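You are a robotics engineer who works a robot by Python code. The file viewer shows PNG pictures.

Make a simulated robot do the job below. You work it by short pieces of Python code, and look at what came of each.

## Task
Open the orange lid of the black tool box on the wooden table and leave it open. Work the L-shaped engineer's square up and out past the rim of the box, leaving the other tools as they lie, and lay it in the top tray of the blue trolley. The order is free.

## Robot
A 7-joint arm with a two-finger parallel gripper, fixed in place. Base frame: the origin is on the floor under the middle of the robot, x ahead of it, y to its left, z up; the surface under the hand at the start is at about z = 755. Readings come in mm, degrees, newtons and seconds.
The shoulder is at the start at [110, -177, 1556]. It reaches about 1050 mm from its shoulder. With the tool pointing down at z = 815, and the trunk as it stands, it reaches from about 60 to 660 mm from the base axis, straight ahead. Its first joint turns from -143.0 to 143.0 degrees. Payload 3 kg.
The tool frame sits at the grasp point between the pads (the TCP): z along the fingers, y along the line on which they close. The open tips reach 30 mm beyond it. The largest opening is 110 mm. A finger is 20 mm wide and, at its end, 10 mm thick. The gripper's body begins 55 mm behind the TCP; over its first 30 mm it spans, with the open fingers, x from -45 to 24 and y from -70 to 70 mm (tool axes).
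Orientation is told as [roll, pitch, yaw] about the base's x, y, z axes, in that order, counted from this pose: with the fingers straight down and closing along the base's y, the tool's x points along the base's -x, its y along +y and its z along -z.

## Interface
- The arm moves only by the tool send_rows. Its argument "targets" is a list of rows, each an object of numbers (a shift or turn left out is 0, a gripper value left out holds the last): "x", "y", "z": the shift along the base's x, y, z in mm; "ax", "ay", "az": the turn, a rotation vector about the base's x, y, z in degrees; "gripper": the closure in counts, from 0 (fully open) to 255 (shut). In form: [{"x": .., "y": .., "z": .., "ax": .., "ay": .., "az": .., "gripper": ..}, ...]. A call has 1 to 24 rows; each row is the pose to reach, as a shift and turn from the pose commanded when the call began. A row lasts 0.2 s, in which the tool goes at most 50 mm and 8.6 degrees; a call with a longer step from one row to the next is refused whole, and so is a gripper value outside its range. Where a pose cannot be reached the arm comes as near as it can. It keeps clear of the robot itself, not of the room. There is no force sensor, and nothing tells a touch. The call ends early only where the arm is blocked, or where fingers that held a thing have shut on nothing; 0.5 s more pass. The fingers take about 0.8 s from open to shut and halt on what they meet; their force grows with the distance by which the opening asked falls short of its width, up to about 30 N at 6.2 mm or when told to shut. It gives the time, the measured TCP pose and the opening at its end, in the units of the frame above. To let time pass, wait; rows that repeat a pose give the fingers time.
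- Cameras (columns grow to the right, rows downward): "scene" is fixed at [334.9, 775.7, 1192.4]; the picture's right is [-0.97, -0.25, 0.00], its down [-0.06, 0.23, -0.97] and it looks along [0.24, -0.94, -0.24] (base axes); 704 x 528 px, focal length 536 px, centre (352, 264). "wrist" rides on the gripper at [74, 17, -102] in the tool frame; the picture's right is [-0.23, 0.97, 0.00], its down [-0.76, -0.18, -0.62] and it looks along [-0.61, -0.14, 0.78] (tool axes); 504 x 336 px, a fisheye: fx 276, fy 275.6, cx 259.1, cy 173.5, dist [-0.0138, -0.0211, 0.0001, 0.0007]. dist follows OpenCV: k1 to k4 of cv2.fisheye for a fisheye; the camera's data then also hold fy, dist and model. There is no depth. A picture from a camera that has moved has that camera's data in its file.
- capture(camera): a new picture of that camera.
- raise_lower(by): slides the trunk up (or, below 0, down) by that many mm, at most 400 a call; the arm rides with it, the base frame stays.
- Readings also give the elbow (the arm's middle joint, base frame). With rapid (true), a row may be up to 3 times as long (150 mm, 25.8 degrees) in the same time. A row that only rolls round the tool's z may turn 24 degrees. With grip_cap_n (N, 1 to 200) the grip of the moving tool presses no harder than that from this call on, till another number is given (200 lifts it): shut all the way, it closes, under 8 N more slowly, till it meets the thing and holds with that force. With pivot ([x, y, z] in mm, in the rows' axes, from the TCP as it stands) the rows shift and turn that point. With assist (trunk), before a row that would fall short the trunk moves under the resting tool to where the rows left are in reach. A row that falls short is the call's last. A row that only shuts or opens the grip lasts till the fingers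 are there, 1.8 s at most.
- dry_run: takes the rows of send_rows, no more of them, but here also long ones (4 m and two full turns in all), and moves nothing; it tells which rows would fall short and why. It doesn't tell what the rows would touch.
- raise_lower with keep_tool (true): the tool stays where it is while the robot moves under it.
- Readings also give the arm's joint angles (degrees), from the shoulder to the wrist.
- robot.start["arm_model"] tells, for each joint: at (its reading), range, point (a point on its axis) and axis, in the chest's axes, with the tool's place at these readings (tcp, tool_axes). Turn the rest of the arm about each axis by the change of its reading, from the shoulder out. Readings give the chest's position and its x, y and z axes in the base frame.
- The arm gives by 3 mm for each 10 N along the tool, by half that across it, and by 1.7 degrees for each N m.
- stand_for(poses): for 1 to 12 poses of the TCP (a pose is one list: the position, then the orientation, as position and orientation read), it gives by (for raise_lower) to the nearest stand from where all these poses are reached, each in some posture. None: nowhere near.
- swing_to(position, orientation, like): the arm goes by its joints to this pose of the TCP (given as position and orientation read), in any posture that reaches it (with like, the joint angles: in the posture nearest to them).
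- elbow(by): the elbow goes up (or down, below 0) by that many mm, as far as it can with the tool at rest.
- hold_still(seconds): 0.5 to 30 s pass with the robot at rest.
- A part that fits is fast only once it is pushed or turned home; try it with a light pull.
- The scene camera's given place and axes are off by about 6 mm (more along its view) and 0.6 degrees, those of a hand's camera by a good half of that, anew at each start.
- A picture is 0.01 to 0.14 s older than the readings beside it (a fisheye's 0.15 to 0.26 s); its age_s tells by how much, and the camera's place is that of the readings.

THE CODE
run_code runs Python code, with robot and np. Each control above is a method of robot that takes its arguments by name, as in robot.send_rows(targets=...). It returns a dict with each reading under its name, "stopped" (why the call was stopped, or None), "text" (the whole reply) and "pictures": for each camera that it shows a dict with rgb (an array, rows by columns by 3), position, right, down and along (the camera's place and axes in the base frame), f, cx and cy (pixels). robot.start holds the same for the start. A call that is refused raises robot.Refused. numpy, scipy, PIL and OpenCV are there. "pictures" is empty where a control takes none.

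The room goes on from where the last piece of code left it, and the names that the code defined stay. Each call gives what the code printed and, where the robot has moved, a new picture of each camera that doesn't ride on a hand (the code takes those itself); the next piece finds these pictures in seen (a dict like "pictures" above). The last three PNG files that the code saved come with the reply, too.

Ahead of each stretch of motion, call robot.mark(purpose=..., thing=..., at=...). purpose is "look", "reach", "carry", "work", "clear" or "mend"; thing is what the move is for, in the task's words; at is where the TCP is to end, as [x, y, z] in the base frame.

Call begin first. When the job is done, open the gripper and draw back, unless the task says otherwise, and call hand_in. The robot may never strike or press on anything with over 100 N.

Request:
begin()

```text
The code runs in /workdir/runs/start0.
time_s: 0.0
position: [671.0, -362.0, 1316.8]
orientation: [0.0, 0.2, 0.1]
gripper_width: 110.1
joint angles: [73.6, 37.4, -34.0, 5.5, 23.4, -39.5, 4.6]
elbow: [455.6, -375.2, 1516.9]
trunk travel left (down, up): [-863.0, 27.0]
chest position: [2.6, -4.0, 1472.1]
chest axes: [[1.0, -0.0004, -0.0019], [0.0004, 1.0, 0.0024], [0.0019, -0.0024, 1.0]]
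at 0 s; pictures: scene
```

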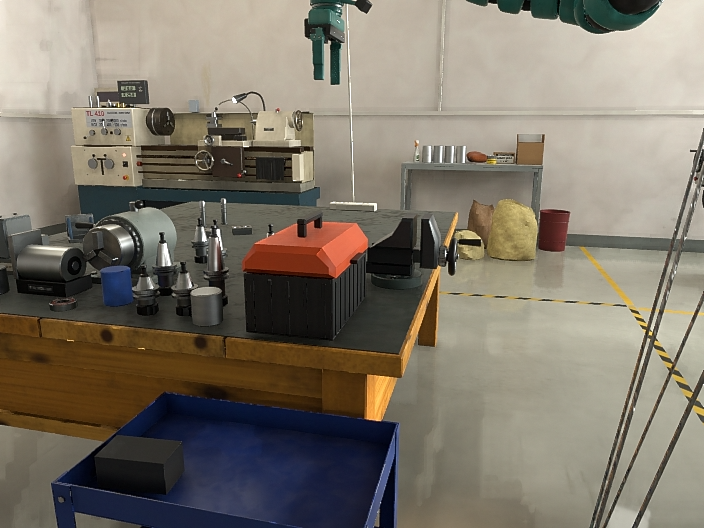

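```python
from PIL import Image
import json
print(robot.start.keys())
print(robot.start['text'])
print(robot.start['arm_model'])
s=robot.capture(camera='scene'); w=robot.capture(camera='wrist')
S0=s['pictures']['scene']; W0=w['pictures']['wrist']
print({k:v for k,v in S0.items() if k!='rgb'})
print({k:v for k,v in W0.items() if k!='rgb'})
Image.fromarray(S0['rgb']).crop((200,180,480,390)).resize((1120,840),Image.LANCZOS).save('s.png')
Image.fromarray(W0['rgb']).resize((1008,672),Image.LANCZOS).save('w.png')
```

```text
dict_keys(['stopped', 'text', 'time_s', 'position', 'orientation', 'gripper_width', 'joint angles', 'elbow', 'trunk travel left (down, up)', 'chest position', 'chest axes', 'pictures', 'arm_model'])
time_s: 0.0
position: [671.0, -362.0, 1316.8]
orientation: [0.0, 0.2, 0.1]
gripper_width: 110.1
joint angles: [73.6, 37.4, -34.0, 5.5, 23.4, -39.5, 4.6]
elbow: [455.6, -375.2, 1516.9]
trunk travel left (down, up): [-863.0, 27.0]
chest position: [2.6, -4.0, 1472.1]
chest axes: [[1.0, -0.0004, -0.0019], [0.0004, 1.0, 0.0024], [0.0019, -0.0024, 1.0]]
{'at': [73.58, 37.42, -34.04, 5.47, 23.44, -39.46, 4.62], 'range': [[-141.0, 141.0], [-24.0, 37.0], [-36.0, 36.0], [-17.0, 37.0], [-164.0, 164.0], [-39.0, 39.0], [-172.0, 172.0]], 'point': [[107.1, -173.4, 85.7], [136.4, -272.1, -67.8], [202.4, -367.4, -22.3], [451.6, -371.6, 48.6], [508.7, -366.9, 79.7], [665.6, -354.4, 45.4], [665.7, -354.6, -14.6]], 'axis': [[0.0019, -0.0024, -1.0], [-2.8777, -0.8479, -0.0033], [0.2174, -0.7308, -1.849], [-0.4639, -3.7132, 1.4131], [0.8757, 0.0723, 0.4774], [0.2402, -2.9903, 0.0123], [0.0028, -0.0039, -1.0]], 'slides': [False, False, False, False, False, False, False], 'tcp': [666.1, -355.2, -149.6], 'tool_axes': [[-1.0, 0.0004, -0.0028], [0.0004, 1.0, -0.0039], [0.0028, -0.0039,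 -1.0]]}
{'position': array([ 334.9,  775.7, 1192.4]), 'right': array([-0.9693, -0.2458,  0.    ]), 'down': array([-0.0591,  0.233 , -0.9707]), 'along': array([ 0.2386, -0.9409, -0.2403]), 'f': 535.8, 'cx': 352.0, 'cy': 264.0, 'age_s': 0.057}
{'position': array([ 596.4, -344.6, 1419.4]), 'right': array([ 2.264e-01,  9.741e-01, -1.000e-04]), 'down': array([ 0.7624, -0.1772,  0.6223]), 'along': array([ 0.6062, -0.141 , -0.7828]), 'f': 276.0, 'cx': 259.1, 'cy': 173.5, 'fy': 275.6, 'dist': array([-0.0138, -0.0211,  0.0001,  0.0007]), 'model': 'fisheye', 'age_s': 0.234}
at 0 s; pictures: s.png, w.png
```

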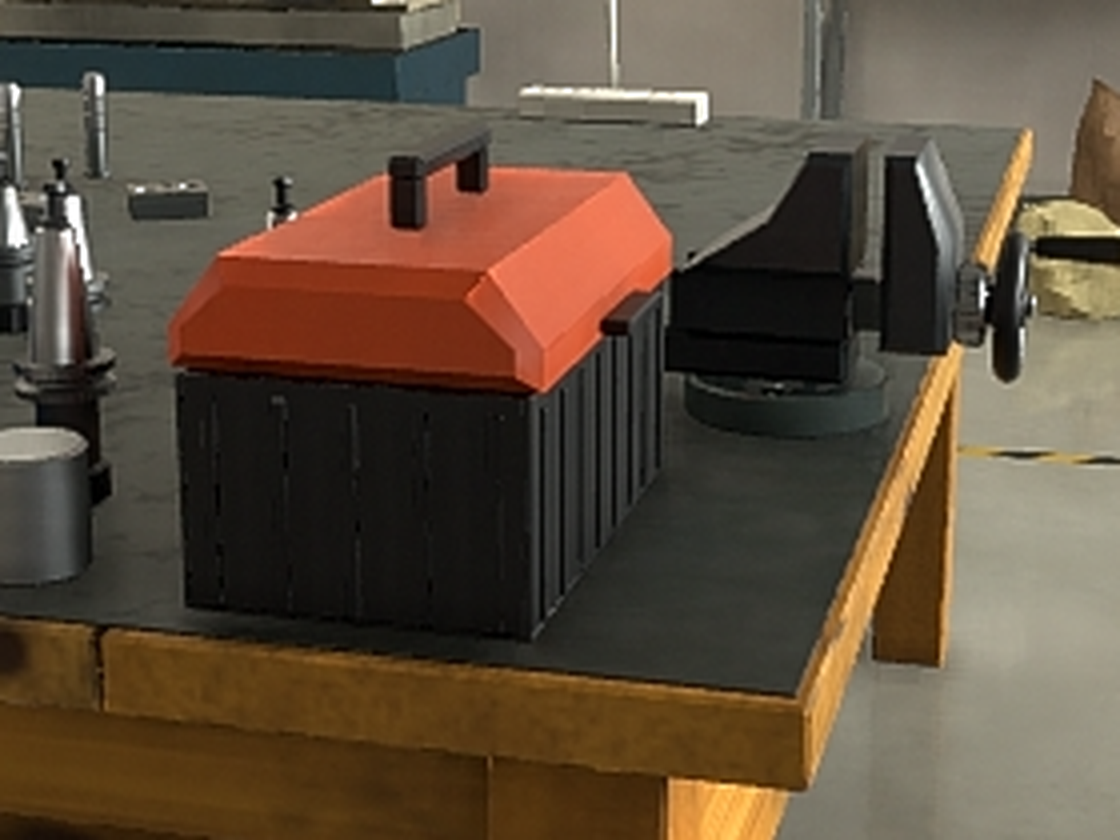

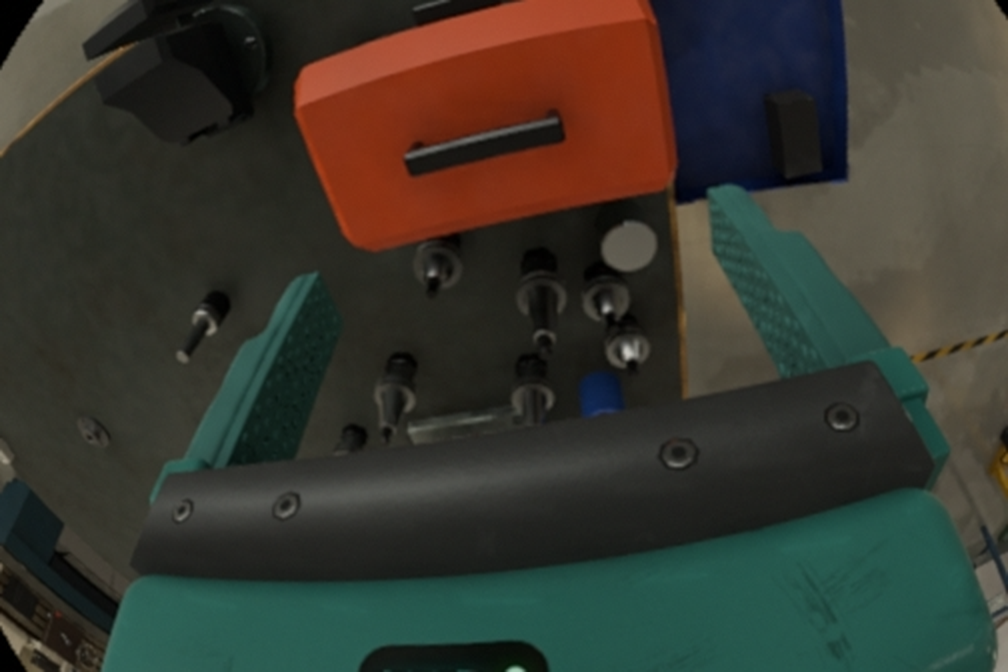

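```python
import cv2
from scipy.spatial.transform import Rotation as Rot
np.set_printoptions(precision=1,suppress=True)
def ray(P,u,v):
    if P.get('model')=='fisheye':
        K=np.array([[P['f'],0,P['cx']],[0,P['fy'],P['cy']],[0,0,1.]])
        xd=(u-P['cx'])/P['f']; yd=(v-P['cy'])/P['fy']; td=np.hypot(xd,yd); th=td
        k=P['dist']
        for i in range(30):
            f=th*(1+k[0]*th**2+k[1]*th**4+k[2]*th**6+k[3]*th**8)-td
            df=1+3*k[0]*th**2+5*k[1]*th**4+7*k[2]*th**6+9*k[3]*th**8
            th-=f/df
        d=np.array([np.sin(th)*xd/max(td,1e-9),np.sin(th)*yd/max(td,1e-9),np.cos(th)])
    else:
        d=np.array([(u-P['cx'])/P['f'],(v-P['cy'])/P['f'],1])
    D=d[0]*np.array(P['right'])+d[1]*np.array(P['down'])+d[2]*np.array(P['along'])
    return np.array(P['position'],float),D/np.linalg.norm(D)
def proj(P,X):
    X=np.array(X,float)-np.array(P['position'])
    x,y,z=X@np.array(P['right']),X@np.array(P['down']),X@np.array(P['along'])
    if P.get('model')=='fisheye':
        r=np.hypot(x,y); th=np.arctan2(r,z);k=P['dist']
        td=th*(1+k[0]*th**2+k[1]*th**4+k[2]*th**6+k[3]*th**8)
        return np.stack([P['cx']+P['f']*td*x/np.maximum(r,1e-9),P['cy']+P['fy']*td*y/np.maximum(r,1e-9)],-1)
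    return np.stack([P['cx']+P['f']*x/z,P['cy']+P['f']*y/z],-1)
def onz(P,u,v,z):
    o,d=ray(P,u,v); return o+d*(z-o[2])/d[2]
def tri(*obs):
    A=np.zeros((3,3));b=np.zeros(3);rs=[]
    for P,u,v in obs:
        o,d=ray(P,u,v);M=np.eye(3)-np.outer(d,d);A+=M;b+=M@o;rs.append((o,M))
    X=np.linalg.solve(A,b)
    return X,[round(float(np.linalg.norm(M@(X-o))),1) for o,M in rs]
def crop(P,box,sc,name,gain=1.0,gamma=1.0):
    a=P['rgb'].astype(float)/255
    a=(np.clip(a*gain,0,1)**gamma*255).astype(np.uint8)
    im=Image.fromarray(a).crop(box); im=im.resize((im.width*sc,im.height*sc),Image.BICUBIC); im.save(name); return im
sc=lambda x,y:(S0,200+x/4-0.5,180+y/4-0.5)
wc=lambda x,y:(W0,x/2-.5,y/2-.5)
print('handle +y end top',tri(sc(404,158),wc(561,128)))
print('handle -y end top',tri(sc(476,131),wc(407,163)))
print('lid top front -y',tri(sc(628,172),wc(303,108)))
print('lid top back -y',tri(sc(385,170),wc(352,246)))
print('lip -y',tri(sc(664,295),wc(414,9)))
for n,p in dict(boxFL=(535,640),boxBL=(186,605),boxFR=(662,472),tablecorner=(803,698),tl=(0,617),tfar=(1028,130)).items():
    print(n,onz(*sc(*p),755))
print('cyl',tri(sc(25,445),wc(629,246)))
crop(W0,(130,0,380,140),5,'w.png',gamma=0.7)
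crop(S0,(235,205,385,345),8,'s.png',gamma=0.7)
```

```text
handle +y end top (array([ 725.6, -337. , 1001.8]), [9.1, 9.1])
handle -y end top (array([ 724.7, -463. ,  999.7]), [8.4, 8.4])
lid top front -y (array([ 653.3, -546.7,  965.4]), [4.9, 4.9])
lid top back -y (array([ 811.1, -555.5,  955. ]), [15.4, 15.4])
lip -y (array([ 603.2, -438.4,  911.3]), [6.3, 6.3])
boxFL [ 641.4 -267.6  755. ]
boxBL [ 847.1 -269.6  755. ]
boxFR [ 642.1 -579.1  755. ]
tablecorner [ 488.2 -226.2  755. ]
tl [ 939.5 -227.1  755. ]
tfar [  500.4 -2252.6   755. ]
cyl (array([ 937.6, -281.3,  834.3]), [10.6, 10.6])
at 0 s; pictures: w.png, s.png
```

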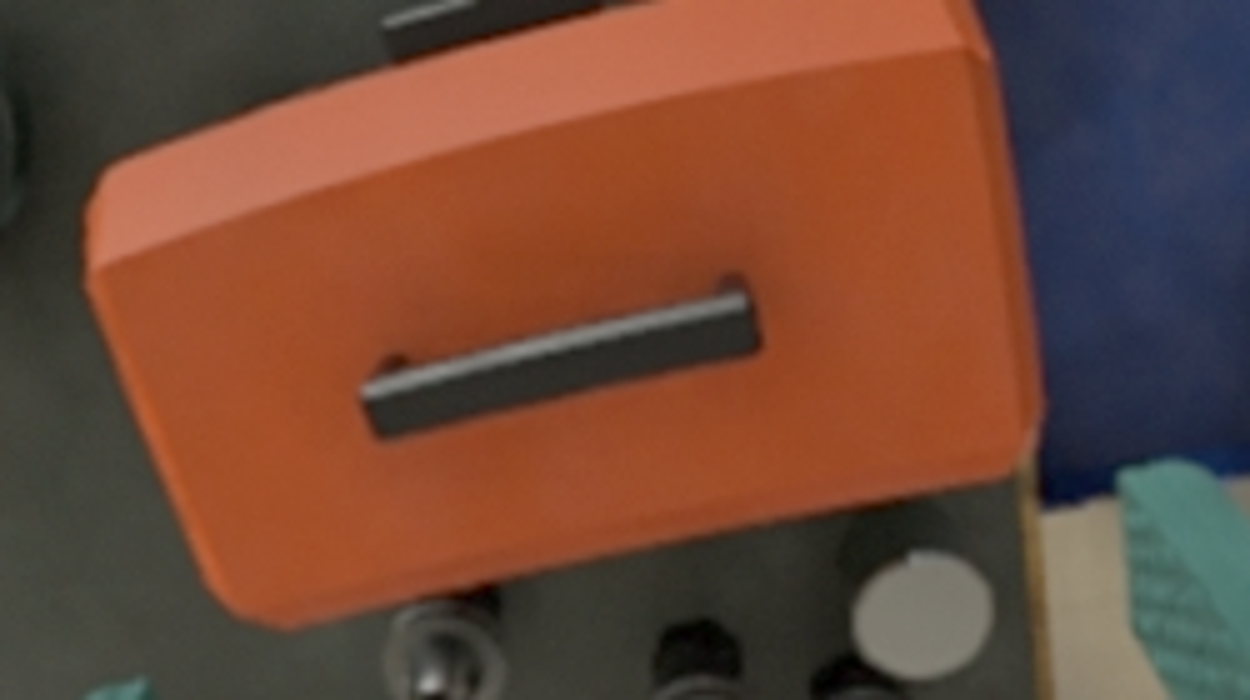

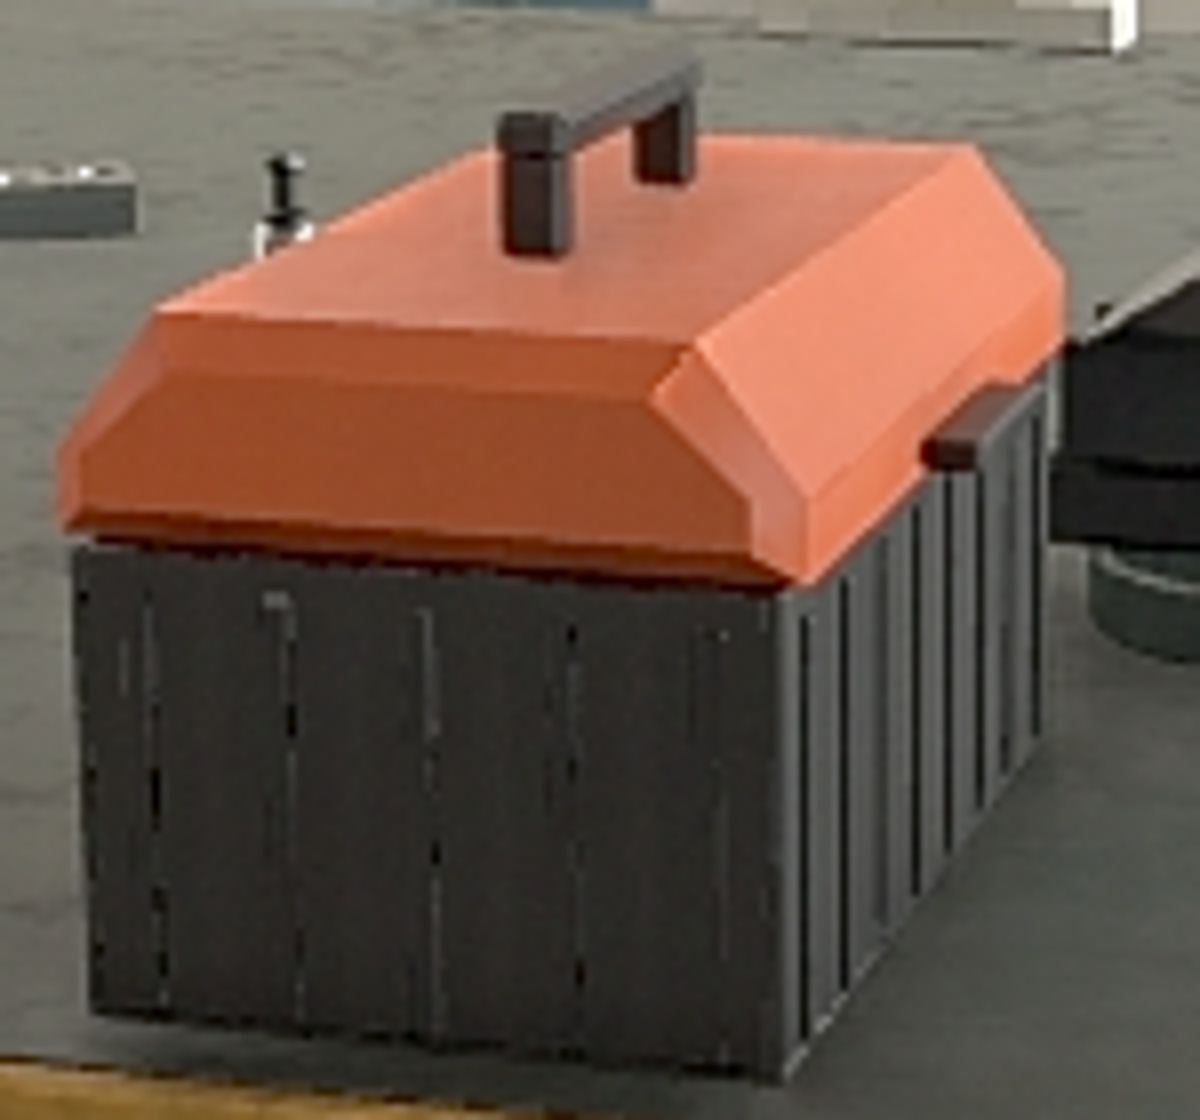

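```python
tips=[[671,-362+60,1286.8],[671,-362-60,1286.8]]
print(proj(S0,tips))
crop(S0,(290,0,390,100),10,'s.png',gamma=0.7)
pts=[[671+dx,-362+dy,1286.8] for dy in(-55,55) for dx in (-10,10)]
print(proj(W0,pts))
crop(W0,(110,70,430,220),4,'w.png',gamma=0.7)
crop(S0,(40,370,420,528),3,'t.png',gamma=0.7)
```

```text
[[321.6  82.7]
 [337.8  87.3]]
[[163.3 138.5]
 [176.1 165.1]
 [354.8  99.1]
 [356.5 130.5]]
at 0 s; pictures: s.png, w.png, t.png
```

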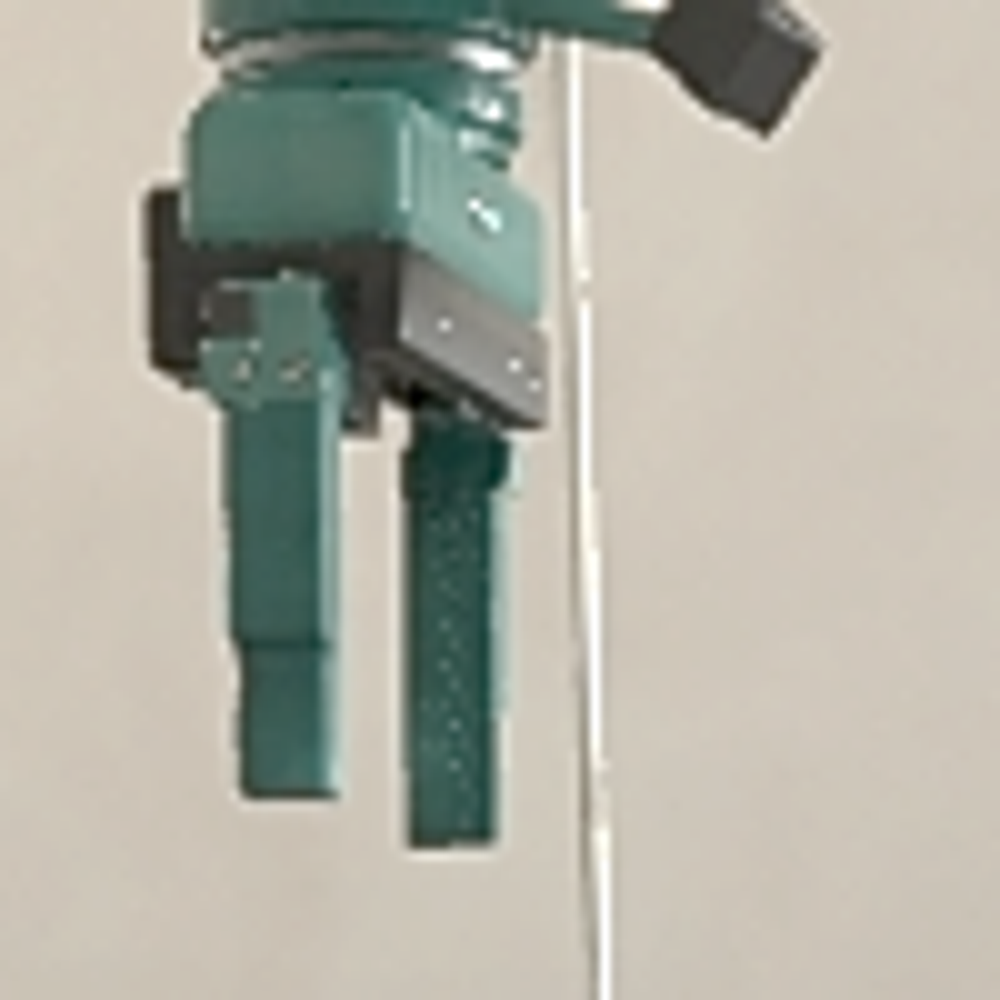

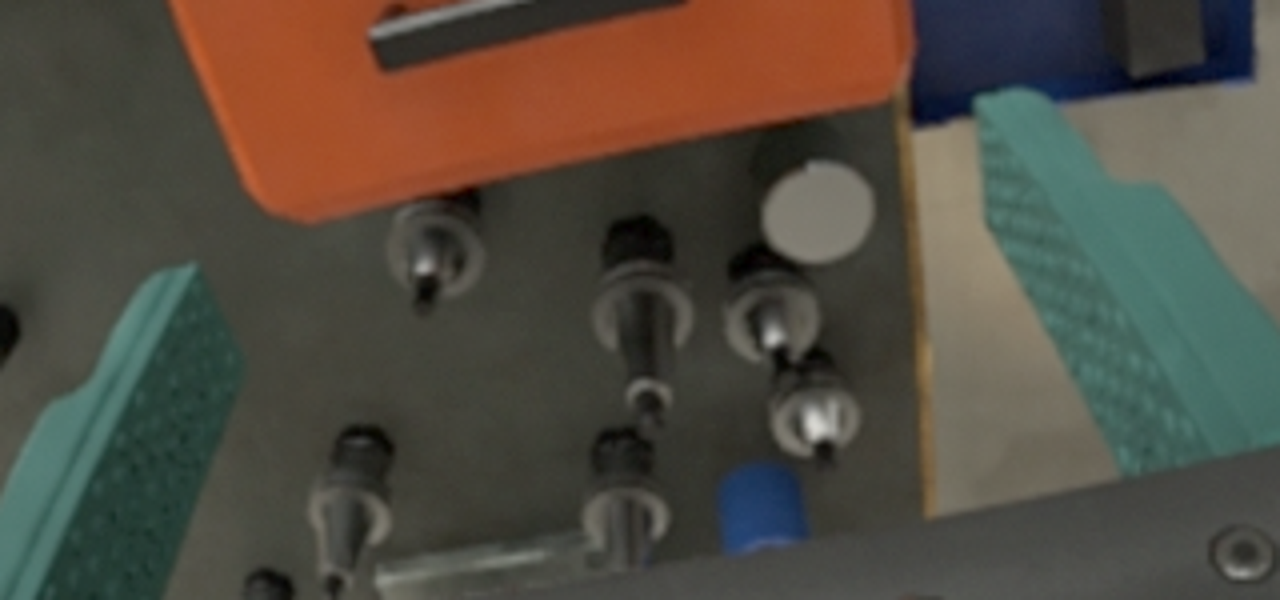

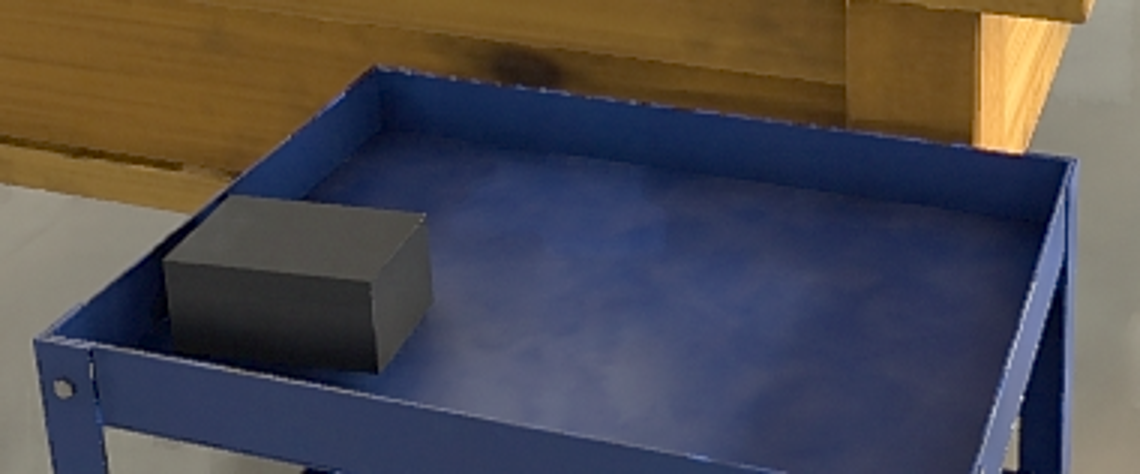

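```python
from scipy.optimize import least_squares
R0=np.diag([-1.,1,-1])
def Rtool(o): return Rot.from_euler('xyz',o,degrees=True).as_matrix()@R0
def eul(R): return Rot.from_matrix(R@R0.T).as_euler('xyz',degrees=True)
def corr(P,c):
    # c: shift in camera axes (mm), rotvec in camera axes (deg)
    M=np.stack([P['right'],P['down'],P['along']],1); U,_,Vt=np.linalg.svd(M); M=U@Vt
    Q=dict(P); Q['position']=np.array(P['position'])+M@c[:3]
    M2=M@Rot.from_rotvec(c[3:6],degrees=True).as_matrix()
    Q['right'],Q['down'],Q['along']=M2.T
    return Q
W0['tcp']=np.array(w['position']);W0['R']=Rtool(w['orientation'])
s8=lambda x,y:(235+x/8-.5,205+y/8-.5)
w5=lambda x,y:(130+x/5-.5,y/5-.5)
names=['cx','cy','yaw','bx','by','zr','lx','ly','zs','tx','zt','lipx','lipy','lz1','lz0','hx','hy','hz','z0']
init=dict(cx=730,cy=-405,yaw=0,bx=100,by=150,zr=890,lx=105,ly=150,zs=915,tx=75,zt=955,lipx=127,lipy=42,lz1=905,lz0=895,hx=9,hy=63,hz=995,z0=755)
def bp(m,x,y,z):
    a=np.radians(m['yaw']);return np.array([m['cx']+x*np.cos(a)-y*np.sin(a),m['cy']+x*np.sin(a)+y*np.cos(a),z])
obs=[]
def add(P,cam,f,uv,s=0.6): obs.append((P,cam,f,np.array(uv),s))
add(S0,0,lambda m:bp(m,-m['tx'],m['ly'],m['zt']),s8(697,342))
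add(S0,0,lambda m:bp(m,-m['tx'],-m['ly'],m['zt']),s8(972,146))
add(S0,0,lambda m:bp(m,m['tx'],m['ly'],m['zt']),s8(158,310))
add(S0,0,lambda m:bp(m,-m['lx'],m['ly'],m['zs']),s8(808,500))
add(S0,0,lambda m:bp(m,-m['lx'],m['ly'],m['zr']+2),s8(806,588))
add(S0,0,lambda m:bp(m,-m['lx'],-m['ly'],m['zs']),s8(1063,272))
add(S0,0,lambda m:bp(m,-m['lx'],-m['ly'],m['zr']+2),s8(1062,348))
add(S0,0,lambda m:bp(m,m['lx'],m['ly'],m['zs']),s8(58,447))
add(S0,0,lambda m:bp(m,m['lx'],m['ly'],m['zr']+2),s8(62,530))
add(S0,0,lambda m:bp(m,-m['bx'],m['by'],m['zr']),s8(785,595))
add(S0,0,lambda m:bp(m,-m['bx'],m['by'],m['z0']),s8(787,1082))
add(S0,0,lambda m:bp(m,m['bx'],m['by'],m['zr']),s8(74,548))
add(S0,0,lambda m:bp(m,m['bx'],m['by'],m['z0']),s8(90,1012))
add(S0,0,lambda m:bp(m,-m['bx'],-m['by'],m['z0']),s8(1047,735),1)
add(S0,0,lambda m:bp(m,-m['lipx'],m['lipy'],m['lz1']),s8(977,440))
add(S0,0,lambda m:bp(m,-m['lipx'],m['lipy'],m['lz0']),s8(977,471))
add(S0,0,lambda m:bp(m,-m['lipx'],-m['lipy'],m['lz1']),s8(1043,383))
add(S0,0,lambda m:bp(m,m['hx'],m['hy'],m['hz']),s8(498,114))
add(S0,0,lambda m:bp(m,-m['hx'],m['hy'],m['hz']),s8(562,116))
add(S0,0,lambda m:bp(m,-m['hx'],-m['hy'],m['hz']),s8(703,54))
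add(W0,1,lambda m:bp(m,-m['tx'],m['ly'],m['zt']),w5(968,48))
add(W0,1,lambda m:bp(m,-m['tx'],-m['ly'],m['zt']),w5(95,272))
add(W0,1,lambda m:bp(m,-m['lx'],-m['ly'],m['zs']),w5(108,168))
add(W0,1,lambda m:bp(m,m['tx'],-m['ly'],m['zt']),w5(232,612),1.5)
add(W0,1,lambda m:bp(m,m['tx'],m['ly'],m['zt']),w5(1020,440),1.5)
add(W0,1,lambda m:bp(m,-m['lipx'],-m['lipy'],m['lz1']),w5(383,20))
add(W0,1,lambda m:bp(m,-m['hx'],-m['hy'],m['hz']),w5(360,388))
add(W0,1,lambda m:bp(m,-m['hx'],m['hy'],m['hz']),w5(748,294))
add(W0,1,lambda m:bp(m,m['hx'],m['hy'],m['hz']),w5(763,348))
add(W0,1,lambda m:bp(m,m['hx'],-m['hy'],m['hz']),w5(380,442))
T=lambda P,p:P['tcp']+P['R']@np.array(p,float)
add(S0,0,lambda m:T(W0,[0,60,30]),(318.4,79.3))
add(S0,0,lambda m:T(W0,[0,-60,30]),(334.9,84.1))
for p,uv in [([10,-55,30],(158.3,135)),([-10,-55,30],(170.7,160.8)),([10,55,30],(354,94.5)),([-10,55,30],(356.3,125))]:
    add(W0,1,lambda m,p=p:T(W0,p),uv,1.5)
def fit():
    global M,CS,CW
    def res(v):
        m=dict(zip(names,v[12:]));r=[]
        for P,cam,f,uv,s in obs:
            r+=list((proj(corr(P,v[6*cam:6*cam+6]),f(m))-uv)/s)
        r+=list(v[:6]/np.array([4,4,7,.4,.4,.4]))+list(v[6:12]/np.array([2,2,3.5,.22,.22,.22]))
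        r.append((m['z0']-755)/3)
        return np.array(r)
    o=least_squares(res,np.r_[np.zeros(12),[init[n] for n in names]],loss='soft_l1')
    sd=np.sqrt(np.diag(np.linalg.pinv(o.jac.T@o.jac)))
    M=dict(zip(names,o.x[12:]));CS=o.x[:6];CW=o.x[6:12]
    print(np.round(CS,2).tolist(),np.round(CW,2).tolist(),o.cost)
    print({n:(round(float(a),1),round(float(b),1)) for n,a,b in zip(names,o.x[12:],sd[12:])})
    print(o.fun)
fit()
```

```text
Traceback (most recent call last):
  File "code4", line 13, in <module>
    W0['tcp']=np.array(w['position']);W0['R']=Rtool(w['orientation'])
                       ~^^^^^^^^^^^^
KeyError: 'position'
at 0 s; pictures: none, as the robot has not moved
```

```python
print(w['text'])
last=robot.start
W0['tcp']=np.array(last['position']);W0['R']=Rtool(last['orientation'])
s8=lambda x,y:(235+x/8-.5,205+y/8-.5)
w5=lambda x,y:(130+x/5-.5,y/5-.5)
names=['cx','cy','yaw','bx','by','zr','lx','ly','zs','tx','zt','lipx','lipy','lz1','lz0','hx','hy','hz','z0']
init=dict(cx=730,cy=-405,yaw=0,bx=100,by=150,zr=890,lx=105,ly=150,zs=915,tx=75,zt=955,lipx=127,lipy=42,lz1=905,lz0=895,hx=9,hy=63,hz=995,z0=755)
def bp(m,x,y,z):
    a=np.radians(m['yaw']);return np.array([m['cx']+x*np.cos(a)-y*np.sin(a),m['cy']+x*np.sin(a)+y*np.cos(a),z])
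obs=[]
def add(P,cam,f,uv,s=0.6): obs.append((P,cam,f,np.array(uv),s))
add(S0,0,lambda m:bp(m,-m['tx'],m['ly'],m['zt']),s8(697,342))
add(S0,0,lambda m:bp(m,-m['tx'],-m['ly'],m['zt']),s8(972,146))
add(S0,0,lambda m:bp(m,m['tx'],m['ly'],m['zt']),s8(158,310))
add(S0,0,lambda m:bp(m,-m['lx'],m['ly'],m['zs']),s8(808,500))
add(S0,0,lambda m:bp(m,-m['lx'],m['ly'],m['zr']+2),s8(806,588))
add(S0,0,lambda m:bp(m,-m['lx'],-m['ly'],m['zs']),s8(1063,272))
add(S0,0,lambda m:bp(m,-m['lx'],-m['ly'],m['zr']+2),s8(1062,348))
add(S0,0,lambda m:bp(m,m['lx'],m['ly'],m['zs']),s8(58,447))
add(S0,0,lambda m:bp(m,m['lx'],m['ly'],m['zr']+2),s8(62,530))
add(S0,0,lambda m:bp(m,-m['bx'],m['by'],m['zr']),s8(785,595))
add(S0,0,lambda m:bp(m,-m['bx'],m['by'],m['z0']),s8(787,1082))
add(S0,0,lambda m:bp(m,m['bx'],m['by'],m['zr']),s8(74,548))
add(S0,0,lambda m:bp(m,m['bx'],m['by'],m['z0']),s8(90,1012))
add(S0,0,lambda m:bp(m,-m['bx'],-m['by'],m['z0']),s8(1047,735),1)
add(S0,0,lambda m:bp(m,-m['lipx'],m['lipy'],m['lz1']),s8(977,440))
add(S0,0,lambda m:bp(m,-m['lipx'],m['lipy'],m['lz0']),s8(977,471))
add(S0,0,lambda m:bp(m,-m['lipx'],-m['lipy'],m['lz1']),s8(1043,383))
add(S0,0,lambda m:bp(m,m['hx'],m['hy'],m['hz']),s8(498,114))
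add(S0,0,lambda m:bp(m,-m['hx'],m['hy'],m['hz']),s8(562,116))
add(S0,0,lambda m:bp(m,-m['hx'],-m['hy'],m['hz']),s8(703,54))
add(W0,1,lambda m:bp(m,-m['tx'],m['ly'],m['zt']),w5(968,48))
add(W0,1,lambda m:bp(m,-m['tx'],-m['ly'],m['zt']),w5(95,272))
add(W0,1,lambda m:bp(m,-m['lx'],-m['ly'],m['zs']),w5(108,168))
add(W0,1,lambda m:bp(m,m['tx'],-m['ly'],m['zt']),w5(232,612),1.5)
add(W0,1,lambda m:bp(m,m['tx'],m['ly'],m['zt']),w5(1020,440),1.5)
add(W0,1,lambda m:bp(m,-m['lipx'],-m['lipy'],m['lz1']),w5(383,20))
add(W0,1,lambda m:bp(m,-m['hx'],-m['hy'],m['hz']),w5(360,388))
add(W0,1,lambda m:bp(m,-m['hx'],m['hy'],m['hz']),w5(748,294))
add(W0,1,lambda m:bp(m,m['hx'],m['hy'],m['hz']),w5(763,348))
add(W0,1,lambda m:bp(m,m['hx'],-m['hy'],m['hz']),w5(380,442))
T=lambda P,p:P['tcp']+P['R']@np.array(p,float)
add(S0,0,lambda m:T(W0,[0,60,30]),(318.4,79.3))
add(S0,0,lambda m:T(W0,[0,-60,30]),(334.9,84.1))
for p,uv in [([10,-55,30],(158.3,135)),([-10,-55,30],(170.7,160.8)),([10,55,30],(354,94.5)),([-10,55,30],(356.3,125))]:
    add(W0,1,lambda m,p=p:T(W0,p),uv,1.5)
def fit():
    global M,CS,CW
    def res(v):
        m=dict(zip(names,v[12:]));r=[]
        for P,cam,f,uv,s in obs:
            r+=list((proj(corr(P,v[6*cam:6*cam+6]),f(m))-uv)/s)
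        r+=list(v[:6]/np.array([4,4,7,.4,.4,.4]))+list(v[6:12]/np.array([2,2,3.5,.22,.22,.22]))
        r.append((m['z0']-755)/3)
        return np.array(r)
    o=least_squares(res,np.r_[np.zeros(12),[init[n] for n in names]],loss='soft_l1')
    sd=np.sqrt(np.diag(np.linalg.pinv(o.jac.T@o.jac)))
    M=dict(zip(names,o.x[12:]));CS=o.x[:6];CW=o.x[6:12]
    print(np.round(CS,2).tolist(),np.round(CW,2).tolist(),o.cost)
    print({n:(round(float(a),1),round(float(b),1)) for n,a,b in zip(names,o.x[12:],sd[12:])})
    print(o.fun)
fit()
```

```text
taken
[3.0, 2.08, -1.56, -0.24, 0.31, -0.37] [1.45, 1.44, 3.78, -0.19, 0.08, 0.09] 10.587191893994524
{'cx': (724.7, 1.4), 'cy': (-401.1, 1.5), 'yaw': (0.0, 0.2), 'bx': (99.5, 0.9), 'by': (156.6, 2.2), 'zr': (890.2, 2.1), 'lx': (104.2, 0.8), 'ly': (152.5, 0.9), 'zs': (915.8, 2.0), 'tx': (73.2, 0.8), 'zt': (955.6, 1.8), 'lipx': (122.6, 1.1), 'lipy': (38.7, 1.2), 'lz1': (905.8, 2.2), 'lz0': (897.2, 2.4), 'hx': (9.8, 0.5), 'hy': (63.4, 0.6), 'hz': (996.1, 1.7), 'z0': (756.9, 2.6)}
[-1.2 -0.2 -0.3  0.2  0.5 -0.4 -0.1 -0.1  0.3  0.1 -0.1  0.2 -0.1 -0.8
  0.1  0.1  0.   0.5  0.1  0.7 -0.1  0.2 -0.4 -0.7  0.4 -0.1 -0.3  0.3
  0.6  0.2  0.6  0.  -0.5 -0.2  0.2  0.2  0.9  0.5 -0.4 -0.2  0.1 -0.5
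  0.3 -2.1 -0.4  0.1  0.3 -0.3  0.9  0.  -0.   0.7  0.  -0.   0.5  0.5
 -0.3  1.6 -0.5 -0.1  0.  -0.2 -0.4 -0.1  0.  -0.3  0.7  0.7 -0.1 -0.9
 -0.3  0.3  0.8  0.5 -0.2 -0.6  0.8 -0.9  0.7  0.7  1.1 -0.9  0.4  0.4
  0.6]
at 0 s; pictures: none, as the robot has not moved
```

```python
def Rp(p,s):
    p=np.radians(p); z=np.array([np.cos(p),0,-np.sin(p)]); y=s*np.array([np.sin(p),0,np.cos(p)]); return np.stack([np.cross(y,z),y,z],1)
H=np.array([827,-401,890.])
def lidpose(a,s,p0=0,tip=np.array([617,-401,901.5])):
    Ry=Rot.from_euler('y',a,degrees=True).as_matrix()
    R=Ry@Rp(p0,s); return H+Ry@(tip-H)-30*R[:,2],R
for s_ in (1,-1):
  for p0 in (0,15):
    poses=[list(map(float,np.r_[lidpose(a,s_,p0)[0],eul(lidpose(a,s_,p0)[1])])) for a in (0,20,40,60,80,95,110)]
    print(s_,p0,np.array(poses)[[0,-1]]); print(robot.stand_for(poses=poses)['text'])
for p in ([725,-401,795,0,0,0],[725,-401,795,0,0,90],[780,-480,795,0,0,0],[650,0,700,0,0,0]):
    print(p,robot.stand_for(poses=[p])['text'])
SC=corr(S0,CS);WC=corr(W0,CW)
t3=lambda x,y:(SC,40+x/3-.5,370+y/3-.5)
print(tri(t3(36,340),(WC,110+1255/4-.5,70+80/4-.5)))
print(tri(t3(164,262),(WC,110+1205/4-.5,70+64/4-.5)))
```

```text
1 0 [[ 587.  -401.   901.5   90.     0.   -90. ]
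 [ 919.9 -401.  1111.6  -20.     0.   -90. ]]
by: None
1 15 [[ 588.  -401.   909.3   75.     0.   -90. ]
 [ 926.8 -401.  1108.   -35.     0.   -90. ]]
by: None
-1 0 [[ 587.  -401.   901.5  -90.     0.    90. ]
 [ 919.9 -401.  1111.6   20.     0.    90. ]]
by: None
-1 15 [[ 588.  -401.   909.3  -75.     0.    90. ]
 [ 926.8 -401.  1108.    35.     0.    90. ]]
by: None
[725, -401, 795, 0, 0, 0] by: -400.0
[725, -401, 795, 0, 0, 90] by: -400.0
[780, -480, 795, 0, 0, 0] by: None
[650, 0, 700, 0, 0, 0] by: -300.0
(array([993.4, 148.5, 618.9]), [2.5, 2.5])
(array([963.5,  85.5, 633.1]), [0.3, 0.3])
at 0 s; pictures: scene
```

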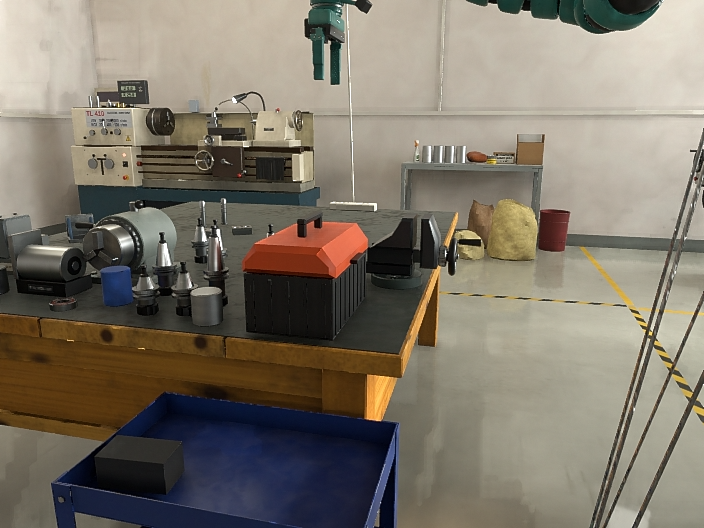

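```python
AM=robot.start['arm_model']; q0=np.array(AM['at']); rng=np.array(AM['range']); PT=np.array(AM['point']); AX=np.array(AM['axis'])
CH=np.array(robot.start['chest position']); CA=np.array(robot.start['chest axes']).T
def rod(v):
    return cv2.Rodrigues(np.asarray(v,float))[0]
def fk(q,dz=0,full=False):
    R=np.eye(3);t=np.zeros(3);pts=[]
    for i in range(7):
        pts.append(R@PT[i]+t)
        Ri=rod(AX[i]*np.radians(q[i]-q0[i])); t=t+R@(PT[i]-Ri@PT[i]); R=R@Ri
    p=CH+[0,0,dz]+CA@(R@np.array(AM['tcp'])+t); Rt=CA@R@np.array(AM['tool_axes']).T
    if full: return p,Rt,np.array([CH+[0,0,dz]+CA@a for a in pts])
    return p,Rt
print(fk(q0,0,True))
def ik(p,R,dz,qi,reg=0.01):
    def r(q):
        a,B=fk(q,dz); return np.r_[a-p,200*cv2.Rodrigues(B@R.T)[0].ravel(),reg*(q-qi)*np.linalg.norm(AX,axis=1)]
    o=least_squares(r,np.clip(qi,rng[:,0]+.01,rng[:,1]-.01),bounds=(rng[:,0],rng[:,1]),max_nfev=60)
    return o.x,np.linalg.norm(o.fun[:6])
rs=np.random.RandomState(0)
def ikm(p,R,dz,n=6):
    best=None
    for k in range(n):
        q,e=ik(p,R,dz,q0 if k==0 else rs.uniform(rng[:,0],rng[:,1])*.8)
        if best is None or e<best[1]: best=(q,e)
        if e<0.5: break
    return best
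import time;t=time.time()
for dz in (-200,-300,-400,-500):
    for a in (0,40,80,95,110):
        row=[]
        for pitch in (0,30,45,60,75,90):
            p,R=lidpose(a,1,pitch-a); q,e=ikm(p,R,dz,3); row.append(round(e))
        print(dz,a,row)
print(time.time()-t)
```

```text
(array([ 668.3, -359.1, 1320.4]), array([[-1.,  0.,  0.],
       [ 0.,  1., -0.],
       [-0., -0., -1.]]), array([[ 109.8, -177.6, 1557.2],
       [ 138.8, -276. , 1403.4],
       [ 204.8, -371.4, 1448.5],
       [ 454.1, -375.9, 1519. ],
       [ 511.3, -371.3, 1550. ],
       [ 668.1, -358.8, 1515.4],
       [ 668.1, -358.8, 1455.4]]))
-200 0 [0, 0, 0, 3, 0, 0]
-200 40 [0, 0, 0, 0, 0, 0]
-200 80 [0, 0, 1, 0, 0, 31]
-200 95 [0, 0, 0, 0, 26, 67]
-200 110 [0, 0, 0, 23, 61, 101]
-300 0 [0, 10, 0, 0, 0, 0]
-300 40 [0, 55, 0, 42, 0, 0]
-300 80 [0, 23, 0, 0, 11, 54]
-300 95 [0, 0, 0, 5, 44, 85]
-300 110 [0, 0, 0, 37, 76, 116]
-400 0 [12, 0, 0, 59, 0, 32]
-400 40 [9, 0, 37, 0, 0, 93]
-400 80 [0, 0, 0, 18, 59, 96]
-400 95 [0, 0, 0, 33, 73, 115]
-400 110 [0, 0, 22, 61, 101, 141]
-500 0 [0, 104, 0, 49, 58, 73]
-500 40 [0, 15, 22, 62, 6, 135]
-500 80 [0, 0, 12, 70, 115, 158]
-500 95 [0, 0, 36, 76, 120, 159]
-500 110 [0, 18, 56, 96, 136, 176]
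8.020802021026611
at 0 s; pictures: none, as the robot has not moved
```

```python
def Ry(a): return Rot.from_euler('y',a,degrees=True).as_matrix()
def cage(a,pitch,wd,low,s):
    # low: lower finger's inner tip in shut-lid coordinates (x,z)
    R=Rp(pitch,s); n=s*R[:,1]
    L=H+Ry(a)@(np.array([low[0],-401,low[1]])-H)
    return L+n*wd/2-30*R[:,2],R
def interp(p0,Ra,p1,Rb,n):
    rv=Rot.from_matrix(Rb@Ra.T).as_rotvec()
    return [(p0+(p1-p0)*k/n,Rot.from_rotvec(rv*k/n).as_matrix()@Ra) for k in range(1,n+1)]
cur_p=np.array(last['position']);cur_R=Rtool(last['orientation'])
def mkrows(path,p0=None,Ra=None):
    p0=cur_p if p0 is None else p0; Ra=cur_R if Ra is None else Ra
    rows=[]
    for it in path:
        d=it[0]-p0; rv=Rot.from_matrix(it[1]@Ra.T).as_rotvec(degrees=True)
        r=dict(zip(['x','y','z','ax','ay','az'],map(float,np.r_[d,rv])))
        if len(it)>2 and it[2] is not None: r['gripper']=float(np.clip(255*(1-it[2]/110),0,255))
        rows.append(r)
    return rows
for s_ in (1,-1):
    DZ=-280
    pre,Rpre=cage(0,20,70,(580,882),s_)
    path=interp(cur_p,cur_R,pre-[0,0,DZ],Rpre,14)
    q=q0.copy()
    for p,R in path:
        q,e=ik(p,R,0,q,0.05)
    print(s_,'pre',pre,q,e)
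    print(robot.dry_run(targets=mkrows(path))['text'])
    for a,pi,wd,low in [(0,20,70,(616,885)),(20,28,50,(616,894)),(40,36,30,(616,896)),(60,43,26,(616,896)),(80,47,30,(630,887)),(95,47,50,(650,888)),(110,47,70,(672,888))]:
        p,R=cage(a,pi,wd,low,s_); q,e=ik(p,R,DZ,q,0.05); print(a,p,q,round(e,1),fk(q,DZ,True)[2][3])
```

```text
1 pre [ 563.8 -401.   925.1] [141.   -1.8 -35.4 -14.   45.5   5.2 -63. ] 0.06855169940062462
would fall short: row 2, 3, 4, 5, 6, 7, 8, 9, 10, 11, 12, 13, 14 (row 2: joint 3, 6 at its end (1 is at the shoulder); short by 13.0 mm and 8.0 degrees; another posture of the arm reaches the last pose; with assist the robot looks for a place from which the rows are in reach)
0 [ 599.8 -401.   928.1] [135.   -1.9 -36.  -12.1  50.    4.6 -66.1] 0.0 [ 223.4 -460.4  922.3]
20 [ 615.3 -401.  1002.1] [137.7 -12.5 -36.  -11.3  53.5  14.3 -92.2] 0.1 [ 289.9 -392.8  943.4]
40 [ 653.8 -401.  1060. ] [ 133.6  -24.   -36.    -5.7   37.1   18.4 -113.1] 0.2 [ 364.4 -316.9 1026.9]
60 [ 713.6 -401.  1105.7] [ 130.1  -24.   -36.    -5.2   31.9   15.4 -109. ] 66.4 [ 372.3 -301.3 1026.9]
80 [ 780.3 -401.  1115.7] [ 126.3  -24.   -36.    -3.3   29.8   11.3 -108.5] 115.2 [ 380.  -283.4 1026.9]
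95 [ 838.3 -401.  1105.5] [ 123.   -24.   -36.    -1.3   29.9    7.5 -109.2] 147.1 [ 385.7 -267.6 1026.9]
110 [ 883.3 -401.  1082.1] [ 120.4  -24.   -36.     0.5   29.9    4.9 -109.6] 171.5 [ 389.4 -255.2 1026.9]
-1 pre [ 563.8 -401.   925.1] [ 78.9  29.6 -36.  -17.  -11.1  18.1 -86.2] 58.11516670912632
would fall short: row 1, 2, 3, 4, 5, 6, 7, 8, 9, 10, 11, 12, 13, 14 (row 1: joint 2, 3, 6 at its end (1 is at the shoulder); short by 6.0 mm and 5.0 degrees; another posture of the arm reaches the last pose; with assist the robot looks for a place from which the rows are in reach)
0 [ 599.8 -401.   928.1] [ 74.2  32.  -36.  -17.   -7.1  16.5 -80.6] 34.5 [ 460.  -386.3 1180.8]
20 [ 615.3 -401.  1002.1] [ 69.9  37.  -36.  -17.  -16.   14.5 -58.8] 61.0 [ 467.3 -339.4 1229. ]
40 [ 653.8 -401.  1060. ] [ 57.   37.  -25.8 -17.  -38.2  13.5 -45.6] 94.0 [ 498.9 -341.9 1257.7]
60 [ 713.6 -401.  1105.7] [ -28.4   32.9   35.8   -3.1 -148.4   16.4   30.2] 0.3 [ 467.6 -219.4 1190.2]
80 [ 780.3 -401.  1115.7] [ -14.1   32.9   25.1   -3.9 -154.9   15.7   40.3] 0.0 [ 514.4 -241.6 1202.6]
95 [ 838.3 -401.  1105.5] [  -0.8   32.    14.7   -4.4 -154.6   14.    46.9] 0.1 [ 549.9 -261.7 1196.7]
110 [ 883.3 -401.  1082.1] [  15.7   31.1    2.2   -4.8 -156.5   11.8   55.3] 0.1 [ 571.  -290.1 1182.6]
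at 0 s; pictures: scene
```

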